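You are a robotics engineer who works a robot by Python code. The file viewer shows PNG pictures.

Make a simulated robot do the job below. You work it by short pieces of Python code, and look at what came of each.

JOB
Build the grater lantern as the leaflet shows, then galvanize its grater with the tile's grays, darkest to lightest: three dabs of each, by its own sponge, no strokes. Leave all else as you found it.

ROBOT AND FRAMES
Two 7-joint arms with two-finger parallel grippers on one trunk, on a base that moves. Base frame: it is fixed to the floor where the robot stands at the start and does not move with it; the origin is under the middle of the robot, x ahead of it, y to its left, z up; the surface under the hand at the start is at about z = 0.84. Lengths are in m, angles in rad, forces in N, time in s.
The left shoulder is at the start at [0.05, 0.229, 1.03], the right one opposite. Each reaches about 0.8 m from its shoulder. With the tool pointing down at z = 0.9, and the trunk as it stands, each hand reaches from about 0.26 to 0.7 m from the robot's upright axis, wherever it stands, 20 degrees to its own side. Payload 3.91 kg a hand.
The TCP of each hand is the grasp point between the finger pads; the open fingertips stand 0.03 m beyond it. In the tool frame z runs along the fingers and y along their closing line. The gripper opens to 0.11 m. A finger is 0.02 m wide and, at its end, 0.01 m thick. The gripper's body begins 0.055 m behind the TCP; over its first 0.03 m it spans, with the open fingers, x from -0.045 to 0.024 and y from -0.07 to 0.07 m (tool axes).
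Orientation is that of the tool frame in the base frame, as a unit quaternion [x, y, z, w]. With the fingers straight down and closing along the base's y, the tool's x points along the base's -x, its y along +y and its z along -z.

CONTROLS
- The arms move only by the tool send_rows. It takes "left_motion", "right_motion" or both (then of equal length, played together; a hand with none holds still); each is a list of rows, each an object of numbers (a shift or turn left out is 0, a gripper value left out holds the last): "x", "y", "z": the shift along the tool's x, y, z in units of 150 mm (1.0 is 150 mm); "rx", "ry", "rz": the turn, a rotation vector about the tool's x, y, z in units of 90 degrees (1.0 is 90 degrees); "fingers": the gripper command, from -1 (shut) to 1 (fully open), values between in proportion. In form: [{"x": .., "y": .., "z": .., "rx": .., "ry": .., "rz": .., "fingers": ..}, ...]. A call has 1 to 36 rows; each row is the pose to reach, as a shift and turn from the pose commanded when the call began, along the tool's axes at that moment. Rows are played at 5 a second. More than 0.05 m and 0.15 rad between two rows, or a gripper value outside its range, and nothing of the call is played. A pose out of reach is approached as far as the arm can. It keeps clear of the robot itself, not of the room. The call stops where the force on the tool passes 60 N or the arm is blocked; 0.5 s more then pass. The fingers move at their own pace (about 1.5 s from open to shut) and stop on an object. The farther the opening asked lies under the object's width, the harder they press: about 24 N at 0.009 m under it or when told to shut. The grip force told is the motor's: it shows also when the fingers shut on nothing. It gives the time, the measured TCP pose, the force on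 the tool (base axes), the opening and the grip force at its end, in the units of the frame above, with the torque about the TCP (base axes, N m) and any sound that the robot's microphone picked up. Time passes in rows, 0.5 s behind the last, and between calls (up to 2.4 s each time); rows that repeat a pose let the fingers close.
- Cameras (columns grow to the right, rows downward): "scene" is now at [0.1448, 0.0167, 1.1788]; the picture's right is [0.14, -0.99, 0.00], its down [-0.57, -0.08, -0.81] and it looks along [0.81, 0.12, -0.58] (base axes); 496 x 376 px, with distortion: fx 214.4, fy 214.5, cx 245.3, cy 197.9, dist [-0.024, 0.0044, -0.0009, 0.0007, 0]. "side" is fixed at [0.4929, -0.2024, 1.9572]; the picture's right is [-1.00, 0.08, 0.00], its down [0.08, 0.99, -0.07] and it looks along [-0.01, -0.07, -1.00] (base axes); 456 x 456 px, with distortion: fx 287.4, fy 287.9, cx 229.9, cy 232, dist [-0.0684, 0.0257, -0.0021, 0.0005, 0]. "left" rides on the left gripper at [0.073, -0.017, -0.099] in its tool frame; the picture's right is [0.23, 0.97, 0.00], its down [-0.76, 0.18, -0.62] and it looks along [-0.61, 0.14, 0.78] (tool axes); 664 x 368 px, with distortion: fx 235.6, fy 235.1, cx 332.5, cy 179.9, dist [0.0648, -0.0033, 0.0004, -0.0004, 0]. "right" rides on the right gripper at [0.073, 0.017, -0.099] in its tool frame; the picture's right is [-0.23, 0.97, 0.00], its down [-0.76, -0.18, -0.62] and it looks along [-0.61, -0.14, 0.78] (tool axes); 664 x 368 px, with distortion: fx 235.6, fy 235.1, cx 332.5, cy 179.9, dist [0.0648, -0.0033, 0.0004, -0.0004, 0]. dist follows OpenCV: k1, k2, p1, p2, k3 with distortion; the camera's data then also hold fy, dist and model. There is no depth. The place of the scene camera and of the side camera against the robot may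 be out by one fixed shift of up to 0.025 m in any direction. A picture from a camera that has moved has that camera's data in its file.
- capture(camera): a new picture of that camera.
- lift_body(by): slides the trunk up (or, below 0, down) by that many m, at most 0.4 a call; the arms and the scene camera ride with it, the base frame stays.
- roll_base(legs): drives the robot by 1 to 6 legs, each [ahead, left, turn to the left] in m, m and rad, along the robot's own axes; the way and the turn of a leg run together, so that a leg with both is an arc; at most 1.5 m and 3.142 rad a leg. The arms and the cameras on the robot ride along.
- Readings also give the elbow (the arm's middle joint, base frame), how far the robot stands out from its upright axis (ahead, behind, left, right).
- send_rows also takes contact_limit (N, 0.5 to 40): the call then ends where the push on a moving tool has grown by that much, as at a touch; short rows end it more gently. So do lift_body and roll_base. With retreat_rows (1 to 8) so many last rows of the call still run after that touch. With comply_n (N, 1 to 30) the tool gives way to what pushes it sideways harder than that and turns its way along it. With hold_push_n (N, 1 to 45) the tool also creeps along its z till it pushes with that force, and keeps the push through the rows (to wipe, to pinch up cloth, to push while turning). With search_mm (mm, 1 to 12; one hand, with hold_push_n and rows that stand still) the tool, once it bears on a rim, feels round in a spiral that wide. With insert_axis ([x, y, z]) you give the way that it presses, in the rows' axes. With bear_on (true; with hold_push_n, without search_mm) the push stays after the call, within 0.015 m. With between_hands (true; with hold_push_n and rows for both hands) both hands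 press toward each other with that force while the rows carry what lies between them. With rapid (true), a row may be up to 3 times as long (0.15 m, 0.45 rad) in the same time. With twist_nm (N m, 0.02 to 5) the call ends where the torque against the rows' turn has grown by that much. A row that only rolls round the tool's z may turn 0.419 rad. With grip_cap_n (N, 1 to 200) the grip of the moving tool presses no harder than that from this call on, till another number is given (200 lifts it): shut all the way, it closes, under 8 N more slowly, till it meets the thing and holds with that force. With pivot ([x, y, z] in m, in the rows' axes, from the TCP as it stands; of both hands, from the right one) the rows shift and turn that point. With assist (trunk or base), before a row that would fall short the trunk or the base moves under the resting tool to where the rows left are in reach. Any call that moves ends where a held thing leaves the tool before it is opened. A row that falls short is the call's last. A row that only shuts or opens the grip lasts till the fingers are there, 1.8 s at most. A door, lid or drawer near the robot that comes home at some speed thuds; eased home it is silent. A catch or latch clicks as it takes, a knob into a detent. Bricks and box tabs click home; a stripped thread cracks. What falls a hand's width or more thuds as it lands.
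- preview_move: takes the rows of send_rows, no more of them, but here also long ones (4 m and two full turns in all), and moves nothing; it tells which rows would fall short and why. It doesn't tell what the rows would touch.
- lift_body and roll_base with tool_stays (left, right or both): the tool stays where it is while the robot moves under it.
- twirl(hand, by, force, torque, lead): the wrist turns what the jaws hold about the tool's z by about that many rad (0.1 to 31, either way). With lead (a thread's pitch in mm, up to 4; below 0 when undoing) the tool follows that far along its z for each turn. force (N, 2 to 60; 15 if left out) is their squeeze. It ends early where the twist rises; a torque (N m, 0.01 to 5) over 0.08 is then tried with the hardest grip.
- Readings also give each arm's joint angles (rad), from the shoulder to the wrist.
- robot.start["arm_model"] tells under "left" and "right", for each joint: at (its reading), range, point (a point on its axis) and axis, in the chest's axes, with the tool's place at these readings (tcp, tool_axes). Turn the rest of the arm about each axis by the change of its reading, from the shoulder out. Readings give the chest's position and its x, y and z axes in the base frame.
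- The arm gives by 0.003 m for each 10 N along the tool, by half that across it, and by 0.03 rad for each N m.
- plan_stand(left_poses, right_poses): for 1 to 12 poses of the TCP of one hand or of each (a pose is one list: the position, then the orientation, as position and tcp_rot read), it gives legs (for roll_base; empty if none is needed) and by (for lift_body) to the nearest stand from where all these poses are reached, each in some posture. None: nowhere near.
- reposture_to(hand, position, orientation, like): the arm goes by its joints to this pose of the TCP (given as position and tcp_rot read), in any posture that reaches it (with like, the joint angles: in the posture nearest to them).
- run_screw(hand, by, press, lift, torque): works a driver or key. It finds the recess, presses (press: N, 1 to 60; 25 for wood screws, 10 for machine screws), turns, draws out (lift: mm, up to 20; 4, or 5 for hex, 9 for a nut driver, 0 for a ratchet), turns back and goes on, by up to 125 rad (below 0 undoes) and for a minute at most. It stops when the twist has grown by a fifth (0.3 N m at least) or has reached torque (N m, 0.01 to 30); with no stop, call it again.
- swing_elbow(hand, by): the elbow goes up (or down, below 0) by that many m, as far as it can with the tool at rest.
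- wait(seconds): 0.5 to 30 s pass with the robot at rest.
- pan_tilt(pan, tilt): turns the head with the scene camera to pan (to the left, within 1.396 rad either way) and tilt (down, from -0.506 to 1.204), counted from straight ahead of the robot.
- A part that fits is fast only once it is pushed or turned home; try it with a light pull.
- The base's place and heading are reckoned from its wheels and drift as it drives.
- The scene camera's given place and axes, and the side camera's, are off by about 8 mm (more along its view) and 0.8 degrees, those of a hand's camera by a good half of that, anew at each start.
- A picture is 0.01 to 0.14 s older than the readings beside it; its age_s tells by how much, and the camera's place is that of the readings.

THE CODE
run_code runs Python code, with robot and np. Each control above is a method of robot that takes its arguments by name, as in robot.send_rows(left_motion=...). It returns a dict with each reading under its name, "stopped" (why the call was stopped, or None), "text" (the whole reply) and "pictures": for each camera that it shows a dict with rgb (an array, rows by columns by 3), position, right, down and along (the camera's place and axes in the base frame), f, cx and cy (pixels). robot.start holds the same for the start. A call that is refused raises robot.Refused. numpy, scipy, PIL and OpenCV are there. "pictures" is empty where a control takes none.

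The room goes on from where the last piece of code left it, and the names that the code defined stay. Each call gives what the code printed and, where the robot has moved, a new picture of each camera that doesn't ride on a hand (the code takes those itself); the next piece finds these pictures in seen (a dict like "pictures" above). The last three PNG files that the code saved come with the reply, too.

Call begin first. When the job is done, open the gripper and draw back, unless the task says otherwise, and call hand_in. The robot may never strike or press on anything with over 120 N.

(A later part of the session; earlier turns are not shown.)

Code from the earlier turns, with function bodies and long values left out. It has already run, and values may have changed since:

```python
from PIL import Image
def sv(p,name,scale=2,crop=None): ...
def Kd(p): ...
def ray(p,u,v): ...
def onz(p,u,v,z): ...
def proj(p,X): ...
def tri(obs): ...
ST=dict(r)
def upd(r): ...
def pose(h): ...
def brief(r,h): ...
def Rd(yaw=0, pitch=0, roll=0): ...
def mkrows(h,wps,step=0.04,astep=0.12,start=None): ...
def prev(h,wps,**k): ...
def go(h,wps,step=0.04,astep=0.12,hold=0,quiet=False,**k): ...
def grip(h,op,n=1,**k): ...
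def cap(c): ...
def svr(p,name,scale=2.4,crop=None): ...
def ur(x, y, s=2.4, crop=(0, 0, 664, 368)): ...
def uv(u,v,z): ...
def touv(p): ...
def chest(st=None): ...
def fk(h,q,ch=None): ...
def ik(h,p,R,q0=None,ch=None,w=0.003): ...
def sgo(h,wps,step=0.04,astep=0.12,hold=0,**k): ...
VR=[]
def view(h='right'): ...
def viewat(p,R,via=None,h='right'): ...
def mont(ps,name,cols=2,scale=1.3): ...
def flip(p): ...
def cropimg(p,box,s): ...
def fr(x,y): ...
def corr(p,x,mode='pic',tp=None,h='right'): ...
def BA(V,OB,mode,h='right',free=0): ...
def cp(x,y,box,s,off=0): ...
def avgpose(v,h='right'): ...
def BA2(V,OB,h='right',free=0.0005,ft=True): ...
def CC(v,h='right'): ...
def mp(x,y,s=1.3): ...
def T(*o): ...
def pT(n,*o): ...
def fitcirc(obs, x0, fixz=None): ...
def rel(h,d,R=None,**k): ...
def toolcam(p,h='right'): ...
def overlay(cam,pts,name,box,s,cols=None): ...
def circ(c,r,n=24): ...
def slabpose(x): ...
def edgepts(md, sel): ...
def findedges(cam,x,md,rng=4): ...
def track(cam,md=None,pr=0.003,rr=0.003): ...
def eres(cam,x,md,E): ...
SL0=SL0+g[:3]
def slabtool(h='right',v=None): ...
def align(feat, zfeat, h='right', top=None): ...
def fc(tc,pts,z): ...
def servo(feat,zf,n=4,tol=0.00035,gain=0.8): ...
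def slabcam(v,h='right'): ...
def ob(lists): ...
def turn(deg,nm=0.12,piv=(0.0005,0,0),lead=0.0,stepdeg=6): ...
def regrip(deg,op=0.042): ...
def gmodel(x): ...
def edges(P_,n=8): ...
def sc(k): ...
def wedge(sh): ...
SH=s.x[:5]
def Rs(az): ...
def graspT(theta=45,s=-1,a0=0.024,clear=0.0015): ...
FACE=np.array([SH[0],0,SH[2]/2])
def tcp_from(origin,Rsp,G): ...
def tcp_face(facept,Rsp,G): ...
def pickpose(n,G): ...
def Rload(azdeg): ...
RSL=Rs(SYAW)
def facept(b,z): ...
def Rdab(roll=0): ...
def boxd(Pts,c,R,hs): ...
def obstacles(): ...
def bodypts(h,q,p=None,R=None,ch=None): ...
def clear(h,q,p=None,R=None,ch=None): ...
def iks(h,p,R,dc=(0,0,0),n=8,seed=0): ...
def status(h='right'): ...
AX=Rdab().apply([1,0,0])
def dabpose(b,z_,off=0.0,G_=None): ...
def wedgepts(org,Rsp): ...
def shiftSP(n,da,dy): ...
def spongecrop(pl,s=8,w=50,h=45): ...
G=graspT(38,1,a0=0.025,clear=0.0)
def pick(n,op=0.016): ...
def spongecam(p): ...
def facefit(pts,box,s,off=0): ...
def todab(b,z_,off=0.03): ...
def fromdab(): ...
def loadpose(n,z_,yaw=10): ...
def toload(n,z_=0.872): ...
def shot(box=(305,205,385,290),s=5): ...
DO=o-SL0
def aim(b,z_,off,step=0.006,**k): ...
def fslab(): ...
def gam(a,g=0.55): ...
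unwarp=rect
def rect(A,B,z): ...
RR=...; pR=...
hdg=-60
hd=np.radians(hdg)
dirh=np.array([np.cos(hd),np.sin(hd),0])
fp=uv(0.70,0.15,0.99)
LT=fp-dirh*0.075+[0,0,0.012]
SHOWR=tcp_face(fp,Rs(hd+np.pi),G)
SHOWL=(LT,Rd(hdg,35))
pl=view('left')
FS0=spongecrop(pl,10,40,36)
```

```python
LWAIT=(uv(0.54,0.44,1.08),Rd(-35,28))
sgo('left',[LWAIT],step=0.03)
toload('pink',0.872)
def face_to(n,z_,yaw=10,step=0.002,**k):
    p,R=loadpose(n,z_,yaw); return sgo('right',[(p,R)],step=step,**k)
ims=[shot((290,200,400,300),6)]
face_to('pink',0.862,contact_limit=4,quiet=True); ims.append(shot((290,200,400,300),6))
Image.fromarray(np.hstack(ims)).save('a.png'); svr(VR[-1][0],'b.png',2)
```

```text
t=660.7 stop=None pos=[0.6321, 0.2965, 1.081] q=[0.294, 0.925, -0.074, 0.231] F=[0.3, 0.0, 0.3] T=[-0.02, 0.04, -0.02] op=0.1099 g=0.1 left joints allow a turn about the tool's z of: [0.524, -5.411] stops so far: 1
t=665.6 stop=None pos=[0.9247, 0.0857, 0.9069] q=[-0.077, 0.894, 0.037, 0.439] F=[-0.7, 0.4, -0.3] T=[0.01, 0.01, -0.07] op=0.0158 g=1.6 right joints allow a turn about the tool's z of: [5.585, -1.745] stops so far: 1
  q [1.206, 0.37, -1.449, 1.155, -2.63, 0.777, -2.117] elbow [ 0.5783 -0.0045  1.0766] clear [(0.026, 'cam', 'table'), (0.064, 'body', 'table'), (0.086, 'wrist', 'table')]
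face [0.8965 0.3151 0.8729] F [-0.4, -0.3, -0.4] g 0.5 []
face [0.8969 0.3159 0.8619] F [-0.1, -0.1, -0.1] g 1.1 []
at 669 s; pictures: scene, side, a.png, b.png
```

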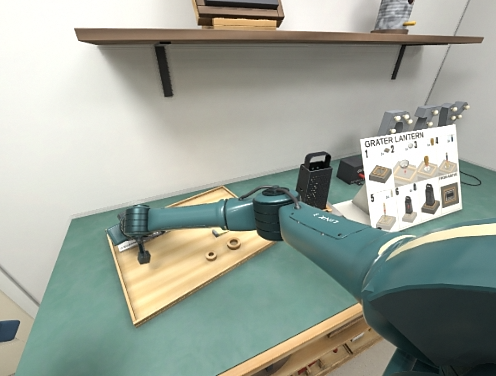

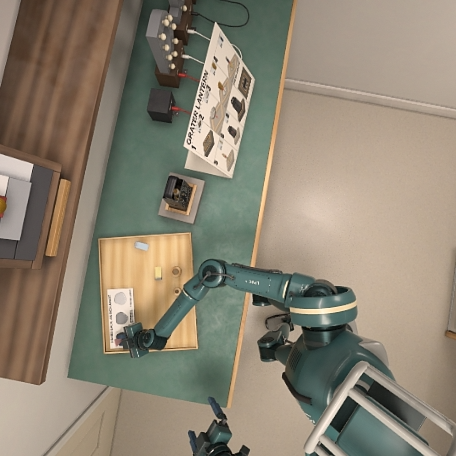

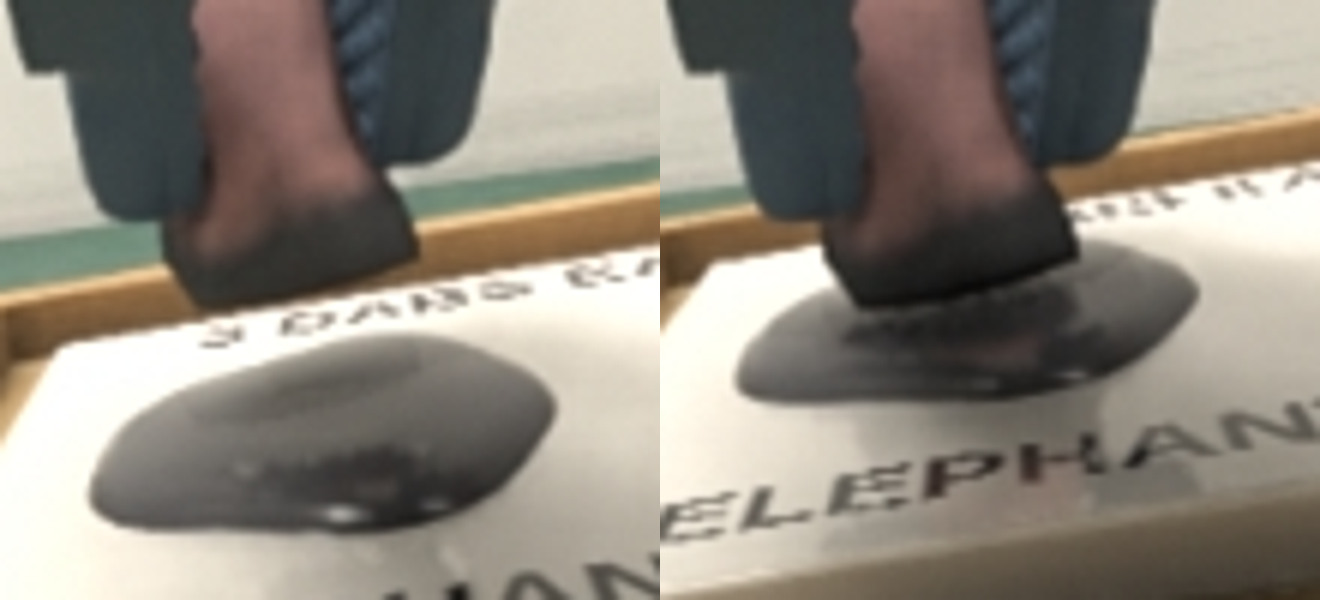

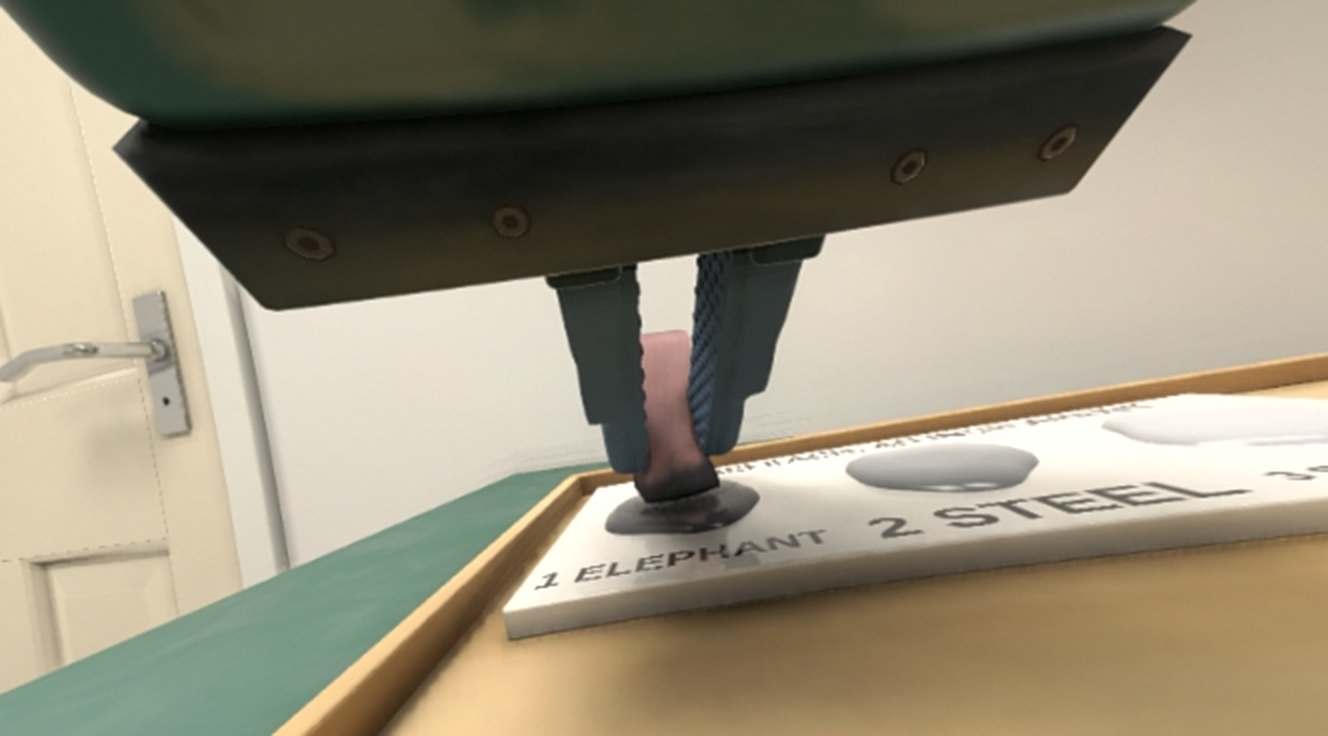

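```python
def meanF(s=2.0):
    r=upd(robot.wait(seconds=s)); return np.array(r['right_wrist_force']),r
F0,r=meanF(); print(r['text'])
ims=[]
for z_ in (0.857,0.855,0.853):
    face_to('pink',z_,step=0.001,contact_limit=5,quiet=True); F,r=meanF(); print(z_,ST['stopped'],F-F0); ims.append(shot((300,205,390,285),6))
Image.fromarray(np.hstack(ims)).save('a.png')
```

```text
time: 670.5
left_position: [0.6322, 0.2965, 1.081]
left_tcp_rot: [0.294, 0.925, -0.073, 0.23]
left_wrist_force: [-0.5, 0.2, -0.8]
left_mean force: [-0.06, -0.06, 0.06]
left_torque: [0.02, 0.0, 0.03]
left_opening: 0.1099
left_grasp_force: 0.0
left_joint angles: [1.939, 0.881, -1.714, 2.222, -1.62, 1.169, -2.405]
left_elbow: [0.4552, 0.632, 1.2503]
right_position: [0.9251, 0.0856, 0.896]
right_tcp_rot: [-0.08, 0.894, 0.039, 0.438]
right_wrist_force: [0.3, 0.6, -0.2]
right_mean force: [-0.02, 0.02, 0.02]
right_torque: [0.01, 0.0, 0.0]
right_opening: 0.0158
right_grasp_force: 1.2
right_joint angles: [1.189, 0.365, -1.456, 1.136, -2.642, 0.75, -2.114]
right_elbow: [0.5621, -0.1431, 1.0717]
trunk travel left (down, up): [-0.396, 0.107]
robot x, y, heading: [0.2234, 0.1717, 0.037]
stands out: [0.73, 0.295, 0.518, 0.387]
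chest position: [0.2241, 0.1669, 1.1775]
chest axes: [[0.9994, 0.036, 0.0], [-0.036, 0.9994, 0.0], [0.0, 0.0, 1.0]]
head pan, tilt: [-0.7, 0.6]
stops so far: 1
0.857 None [0.2 0.  0.2]
face [0.8972 0.3161 0.8586] F [-0.1, -0.7, 0.6] g 1.0 []
0.855 None [-0.2 -0.4  2.5]
face [0.8951 0.3157 0.8531] F [0.1, 0.8, 1.6] g 1.3 []
0.853 None [-0.1  0.2  1.6]
face [0.8968 0.3167 0.8533] F [0.5, -0.6, 1.6] g 1.1 []
at 682 s; pictures: scene, side, a.png
```

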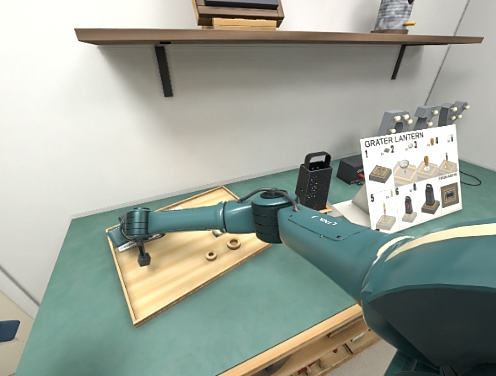

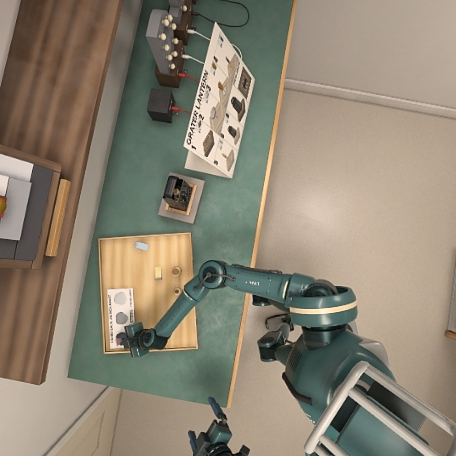

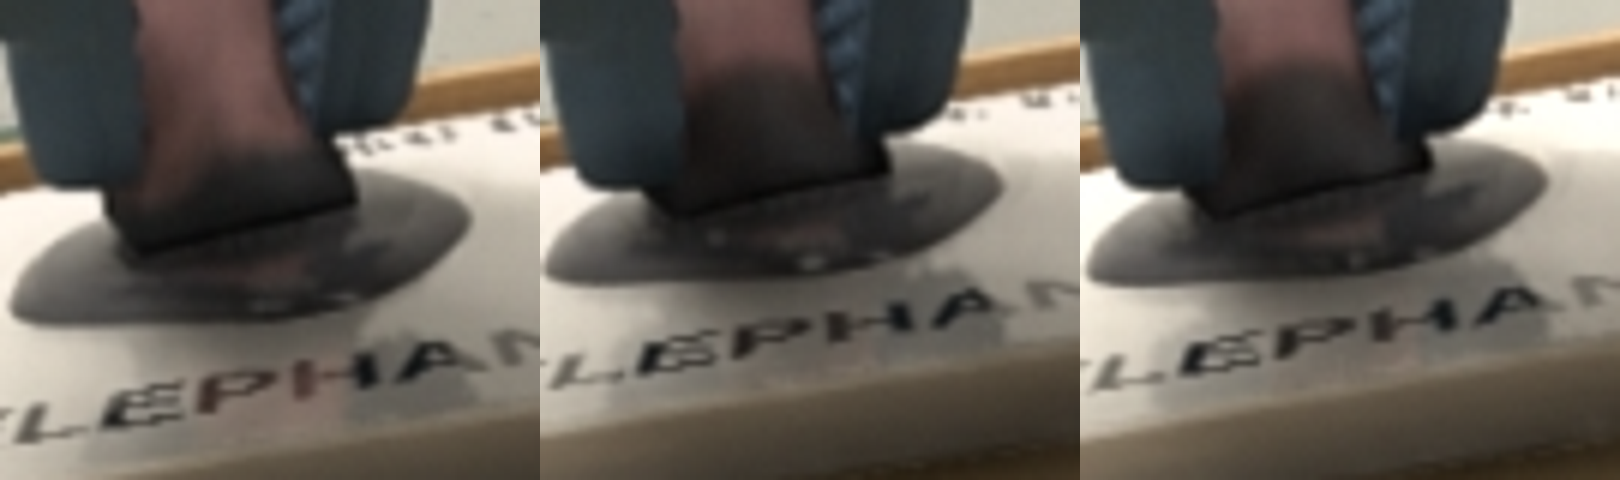

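```python
def meanF(s=1.5):
    r=upd(robot.wait(seconds=s)); return np.array(r['right_mean force'])
print(meanF(1.0))
face_to('pink',0.875,step=0.003,quiet=True); A=shot((290,180,400,300),6)
Image.fromarray(A).save('a.png'); brief(ST,'right')
```

```text
[-0.04 -0.18  1.9 ]
face [0.8971 0.3154 0.8751] F [0.2, -0.2, -0.1] g 1.2 []
t=685.1 stop=None pos=[0.9253, 0.0851, 0.9093] q=[-0.079, 0.896, 0.039, 0.435] F=[0.2, -0.2, -0.1] T=[-0.01, 0.01, 0.0] op=0.0158 g=1.2 stops so far: 1
at 685 s; pictures: scene, side, a.png
```

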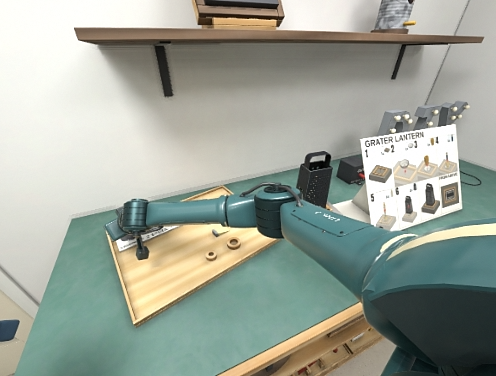

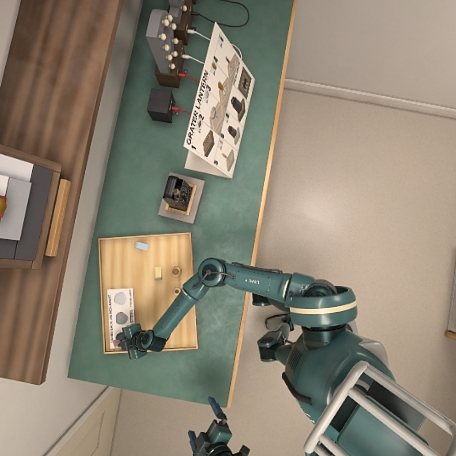

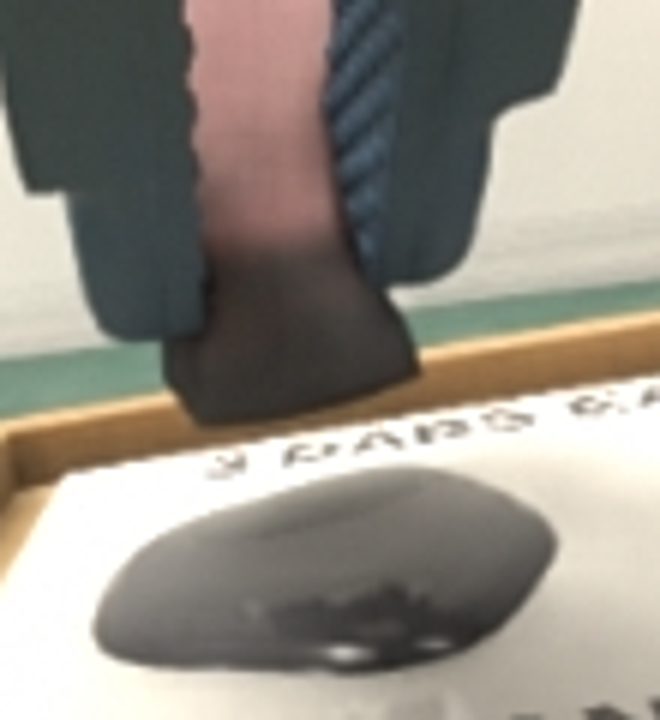

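```python
def fromload():
    p,R=pose('right')
    sgo('right',[(p+[0,0,0.05],R),(uv(0.76,0.16,1.01),Rd(-20,20))],step=0.025,quiet=True)
DABS=[]
def dab(n,b,z_,depth=0.004,pics=True):
    global DO
    # standoff 12 mm, re-measure against the frame, then straight in and out
    aim(b,z_,0.03,step=0.01,quiet=True); view(); v0=VR[-1]
    o,R,t,Rt=slabtool(); DO=o-SL0; DO[2]=0
    aim(b,z_,0.010,step=0.006,quiet=True); view(); bb,zz,gap=fslab()
    F0=meanF(1.0)
    p,R=pose('right'); lat=RSL.apply([0,b-bb,z_-zz])
    assert np.linalg.norm(lat)<0.004 and abs(gap-0.01)<0.004
    go('right',[(p+lat+AX*0.003,R),(p+lat+AX*(gap+depth),R)],step=0.002,contact_limit=4.5,hold=3,quiet=True)
    Fm=np.array(ST.get('right_mean force',ST['right_wrist_force'])); print('stop',ST['stopped'],'F',(Fm-F0),'ax',(Fm-F0)@AX)
    pin=cap('right'); vin=(pin,pose('right'))
    p,R=pose('right'); go('right',[(p-AX*0.034,R)],step=0.006,quiet=True)
    VR.append(vin); q=fslab(); DABS.append((n,q))
    view(); v1=VR[-1]
    Image.fromarray(np.hstack([cropimg(pin,(280,190,400,320),6),cropimg(v1[0],(280,190,400,320),6)])).save('a.png')
    Image.fromarray(gam(np.hstack([unwarp(v0),unwarp(v1)]),0.7)).save('b.png')
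fromload(); todab(0.024,0.965); dab('pink',0.024,0.965)
```

```text
t=695.0 stop=None pos=[0.5984, -0.3704, 0.9893] q=[0.939, -0.157, 0.301, 0.05] F=[-0.3, 0.1, 0.0] T=[0.02, -0.01, -0.01] op=0.0158 g=0.9 right joints allow a turn about the tool's z of: [2.269, -5.061] stops so far: 1
  q [1.073, 1.958, -1.344, 2.059, -1.925, 0.754, 0.707] elbow [ 0.2857 -0.2981  1.2267] clear [(0.049, 'cam', 'lantern'), (0.07, 'body', 'lantern'), (0.08, 'body', 'leaflet')]
track [ 0.0004  0.0018  0.0004 -0.0001  0.0001 -0.0004] 125 0.17
track [ 0.0008  0.0012  0.0005 -0.0001  0.0001  0.0001] 90 0.18
b 0.0250 z 0.9648 gap 0.0097
stop None F [-1.56  0.18 -0.54] ax -1.5060416387768338
track [ 0.0001  0.0002  0.0008 -0.0001  0.0001 -0.0001] 78 0.18
b 0.0240 z 0.9638 gap -0.0042
at 703 s; pictures: scene, side, a.png, b.png
```

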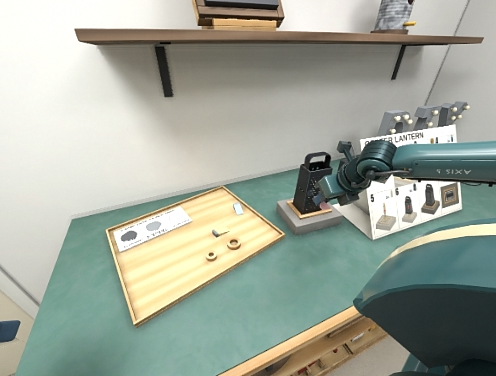

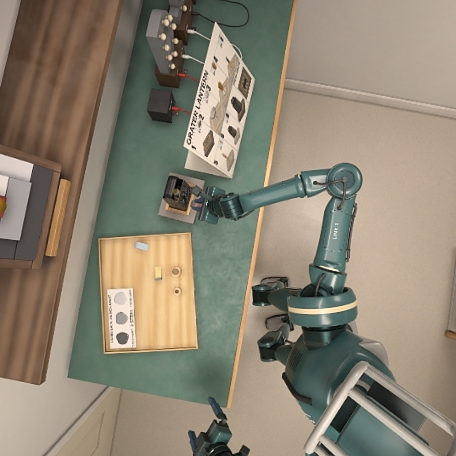

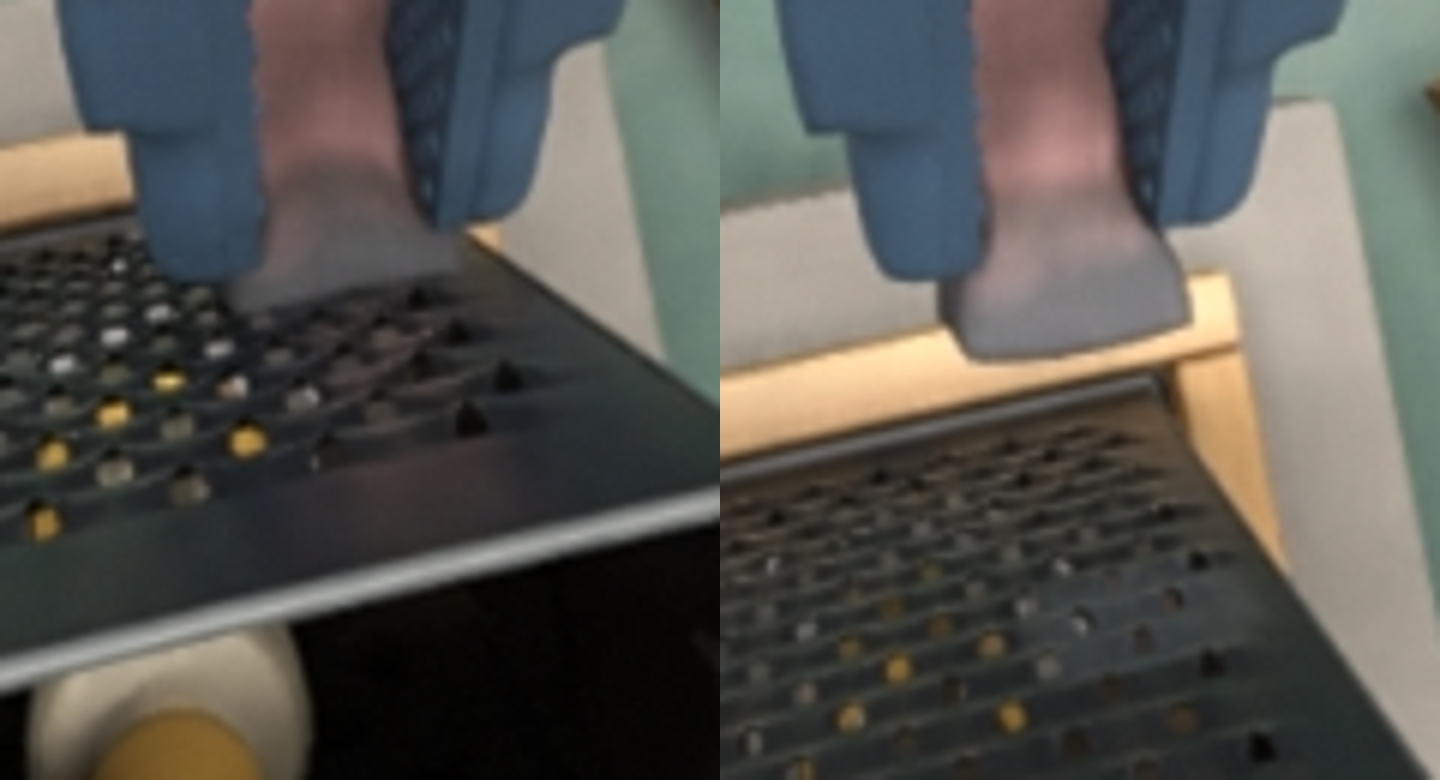

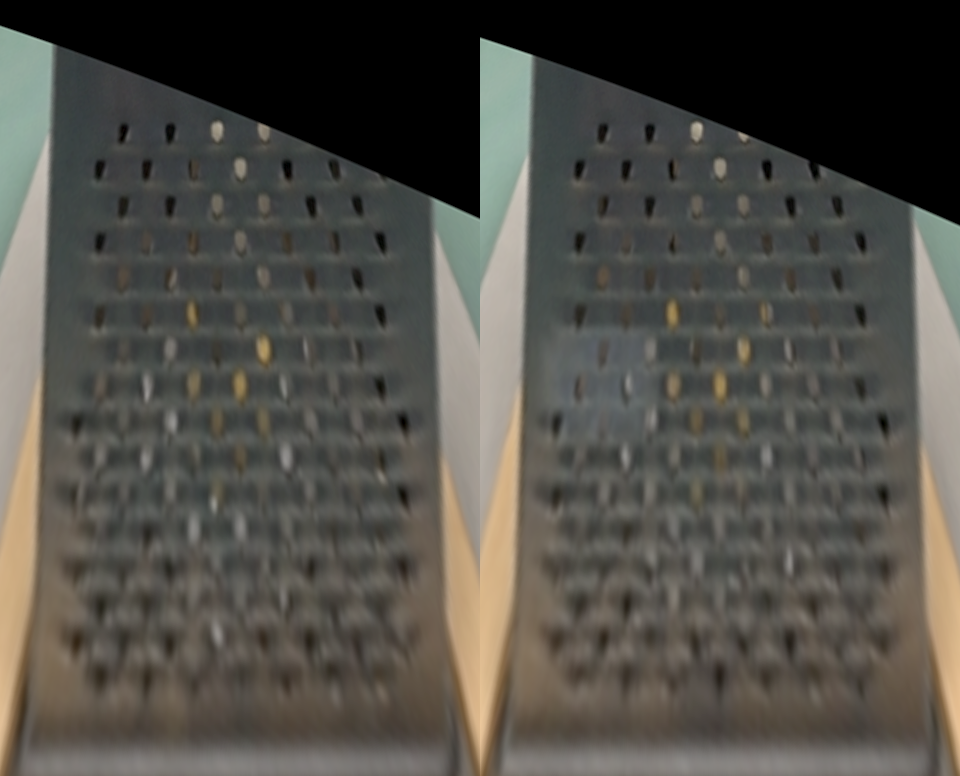

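```python
LOOK=(uv(0.68,-0.125,0.995),Rd(0,40))
def look(name='b.png'):
    fromdab()
    sgo('right',[(uv(0.65,-0.11,1.02),Rd(-30,18)),LOOK],step=0.025,quiet=True); status()
    p=view(); v=VR[-1]
    svr(p,'a.png',2)
    Image.fromarray(gam(unwarp(v,cam=CC(v)),0.7)).save(name); return v
V3=look()
```

```text
q [1.005, 1.888, -1.255, 2.166, -1.92, 0.651, -2.583] elbow [ 0.3122 -0.295   1.2239] clear [(0.048, 'body', 'lantern'), (0.099, 'wrist', 'lantern'), (0.137, 'body', 'slab')]
at 712 s; pictures: scene, side, a.png, b.png
```

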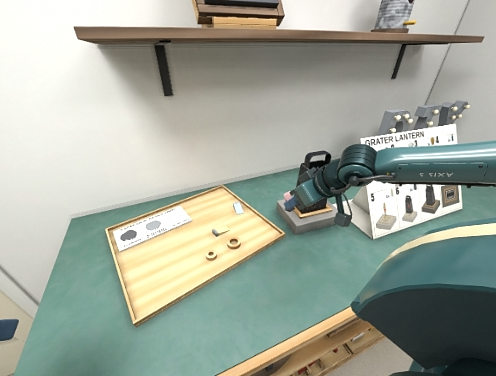

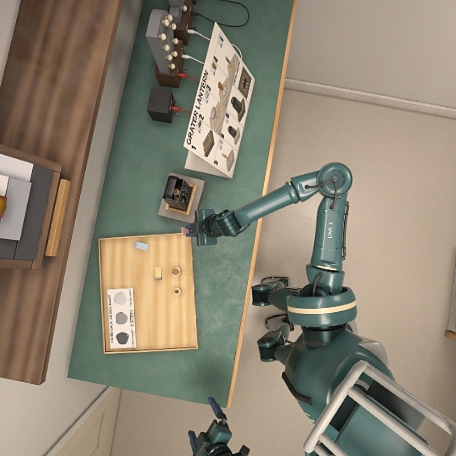

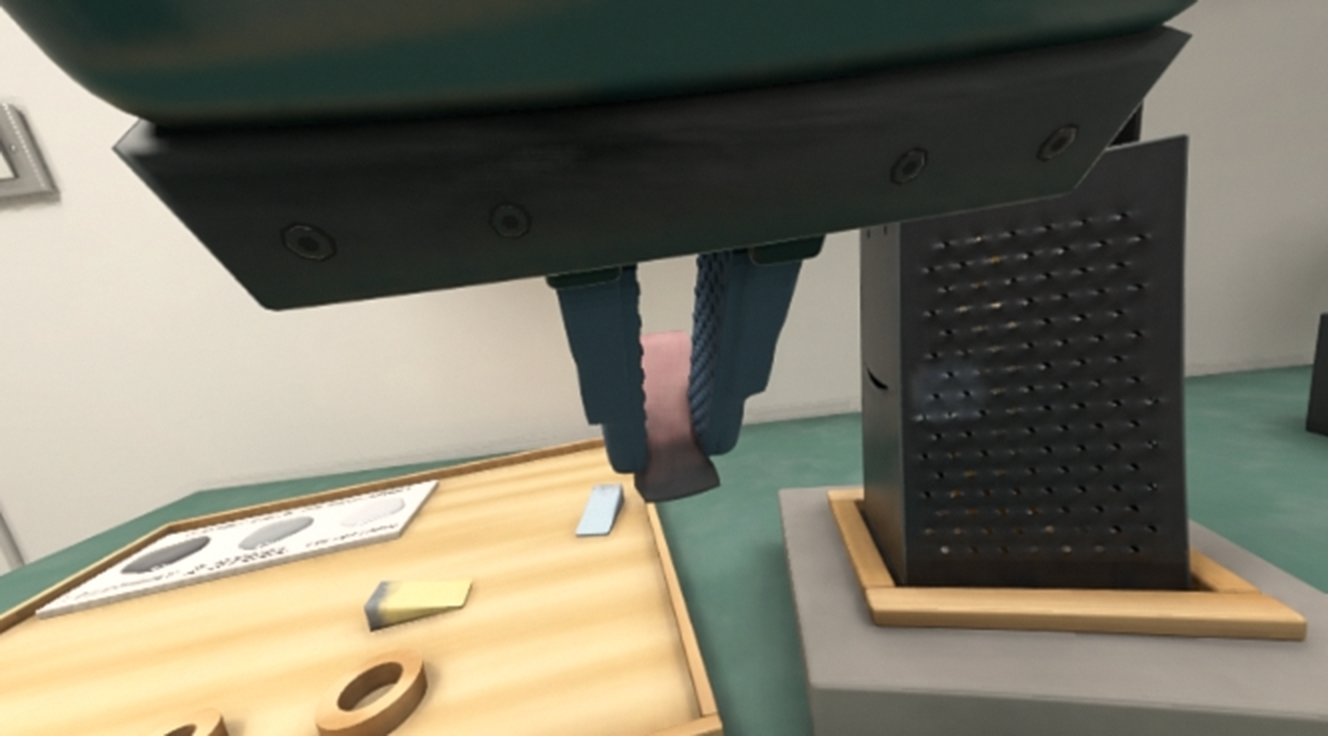

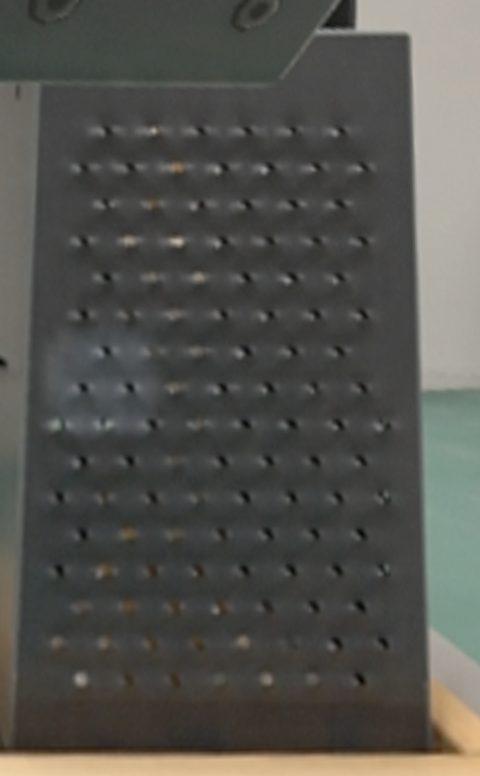

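```python
def facez():
    t,R=pose('right'); return (t+R.apply(G[1].inv().apply(FACE-G[0])))[2]
def load(n,yaw=10,zt=0.8535,start=True):
    if start:
        p,R=loadpose(n,0.872,yaw)
        sgo('right',[(uv(0.76,0.16,1.01),Rd(-20,20)),(p+[0,0,0.06],R),(p,R)],step=0.025,quiet=True); status()
    face_to(n,0.863,yaw,step=0.003,contact_limit=4,quiet=True); F0=meanF(0.6); A=shot((290,180,400,300),5)
    face_to(n,zt+0.0015,yaw,step=0.0015,contact_limit=4.5,hold=2,quiet=True); F=meanF(1.0); print('z',round(facez(),4),'F',F-F0)
    for k in range(3):
        if facez()<=zt+0.0004: break
        rel('right',[0,0,zt-facez()],step=0.0007,contact_limit=4,hold=2,quiet=True); F=meanF(1.0); print('z',round(facez(),4),'F',F-F0)
    F=meanF(2.5); print('F',F-F0); B=shot((290,180,400,300),5)
    face_to(n,0.875,yaw,step=0.003,quiet=True); C=shot((290,180,400,300),5)
    Image.fromarray(np.hstack([A,B,C])).save('c.png')
sgo('right',[(uv(0.68,-0.03,1.02),Rd(-10,28))],step=0.025,quiet=True)
load('pink')
```

```text
q [1.147, 0.36, -1.353, 1.148, -2.669, 0.789, -2.178] elbow [ 0.574  -0.0022  1.0573] clear [(0.023, 'cam', 'table'), (0.061, 'body', 'table'), (0.083, 'wrist', 'table')]
face [0.8947 0.3157 0.8632] F [-0.5, 0.4, -0.9] g 1.1 []
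z 0.8557 F [0.07 0.08 1.97]
z 0.8532 F [0.05 0.13 2.49]
F [-0.25 -0.11  2.5 ]
face [0.896  0.3141 0.8532] F [-0.6, 0.6, 1.5] g 0.6 []
face [0.8979 0.3159 0.8752] F [-0.4, 0.9, 0.9] g 1.4 []
at 731 s; pictures: scene, side, c.png
```

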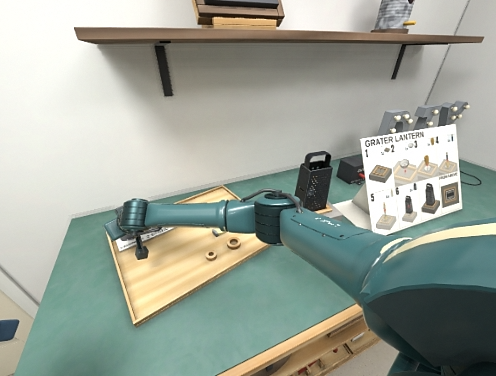

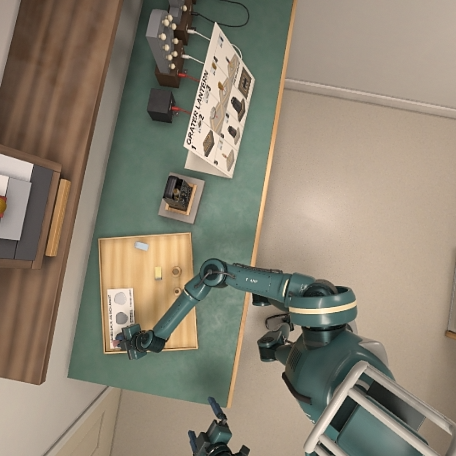

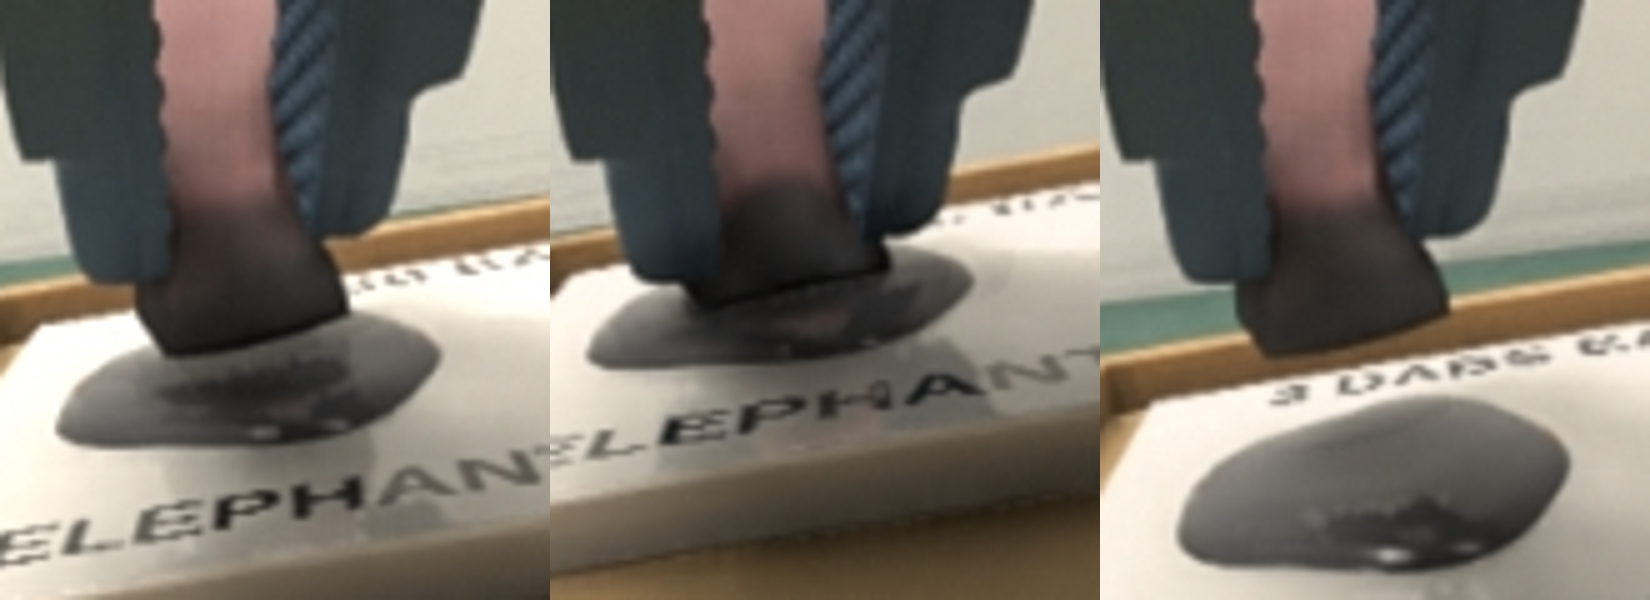

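```python
fromload(); todab(0.024,0.992); dab('pink',0.024,0.9925,depth=0.0043)
```

```text
t=740.4 stop=None pos=[0.6006, -0.3715, 1.0169] q=[0.938, -0.159, 0.302, 0.054] F=[-0.5, -0.7, -0.1] T=[-0.03, 0.02, -0.01] op=0.0158 g=1.3 right joints allow a turn about the tool's z of: [2.443, -3.665] stops so far: 1
  q [1.098, 1.974, -1.271, 2.063, -1.855, 0.833, 0.658] elbow [ 0.2822 -0.2968  1.2329] clear [(0.069, 'body', 'lantern'), (0.069, 'cam', 'lantern'), (0.085, 'body', 'leaflet')]
track [ 0.0008  0.0005  0.0004 -0.0003 -0.0001 -0.0003] 118 0.33
track [ 0.0008  0.0005  0.0009  0.     -0.0002 -0.0001] 94 0.37
b 0.0250 z 0.9936 gap 0.0104
stop None F [-1.58  0.66  0.3 ] ax -1.7209496562523667
track [ 0.0004  0.001   0.0012 -0.     -0.0006 -0.0009] 78 0.56
b 0.0243 z 0.9912 gap -0.0042
at 749 s; pictures: scene, side, a.png, b.png
```

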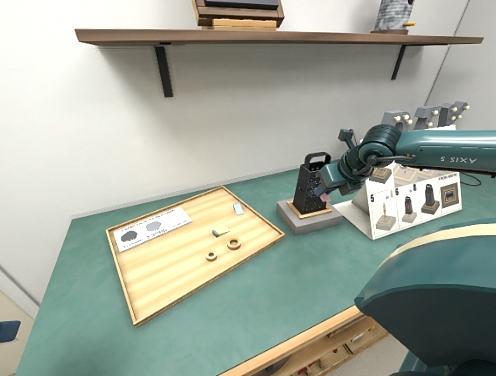

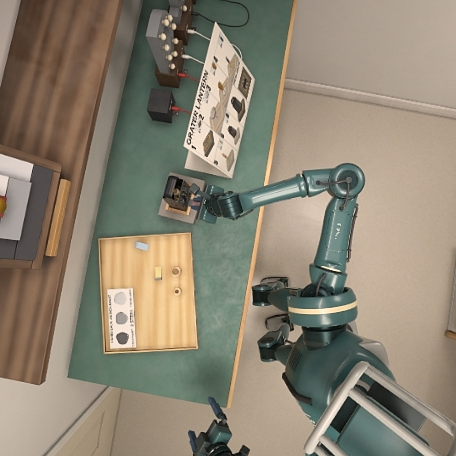

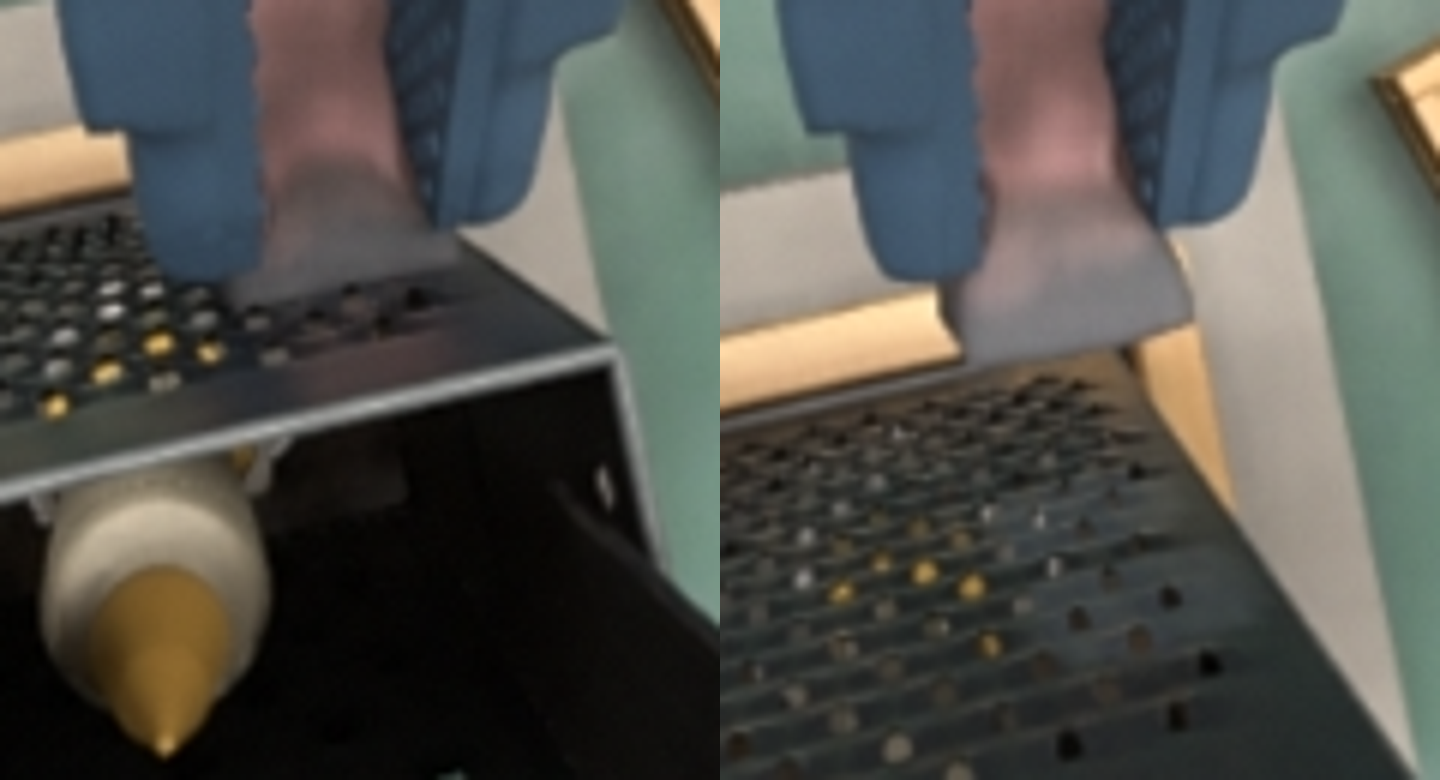

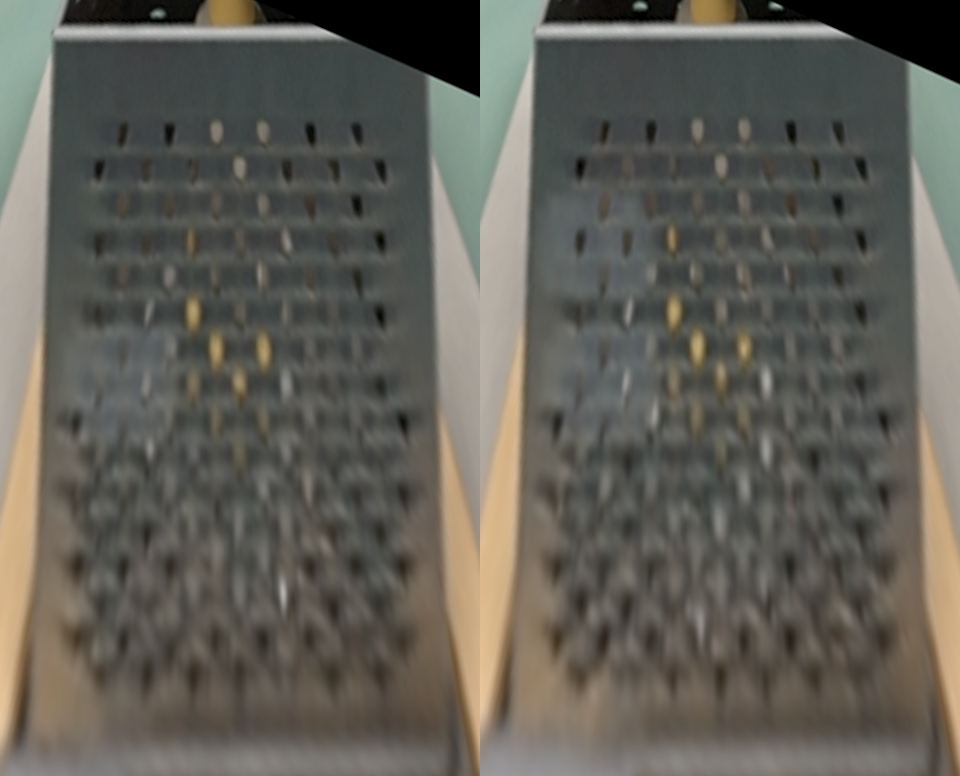

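```python
fromdab(); load('pink'); fromload(); todab(0.024,0.9355)
p,R=dabpose(0.024,0.9355,-0.005)
print(clear('right',ST['right_joint angles'],p,R))
pp=view(); svr(pp,'a.png',2)
cs=cap('scene'); Image.fromarray(cropimg(cs,(280,120,400,240),7)).save('b.png')
```

```text
q [1.192, 0.363, -1.419, 1.15, -2.628, 0.785, -2.15] elbow [ 0.5786 -0.003   1.0687] clear [(0.026, 'cam', 'table'), (0.064, 'body', 'table'), (0.086, 'wrist', 'table')]
face [0.8978 0.3135 0.8632] F [-0.7, 0.2, 0.9] g 1.0 []
z 0.8555 F [0.32 0.11 0.98]
z 0.854 F [ 0.39 -0.14  1.49]
z 0.8536 F [ 0.32 -0.12  1.28]
F [ 0.29 -0.28  1.25]
face [0.8961 0.3148 0.8536] F [0.1, -0.1, 1.6] g 0.9 []
face [0.8965 0.3157 0.8748] F [0.3, -0.3, 0.2] g 1.5 []
t=782.2 stop=None pos=[0.5978, -0.369, 0.9592] q=[0.939, -0.162, 0.3, 0.052] F=[-0.7, 0.9, -0.3] T=[-0.01, 0.01, 0.03] op=0.016 g=0.7 right joints allow a turn about the tool's z of: [2.269, -5.061] stops so far: 1
  q [1.072, 1.927, -1.431, 2.051, -2.037, 0.696, 0.798] elbow [ 0.2964 -0.296   1.222 ] clear [(0.034, 'cam', 'lantern'), (0.072, 'body', 'lantern'), (0.078, 'body', 'leaflet')]
[(0.004, 'cam', 'lantern'), (0.037, 'body', 'lantern'), (0.058, 'wrist', 'lantern')]
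at 783 s; pictures: scene, side, c.png, a.png, b.png
```

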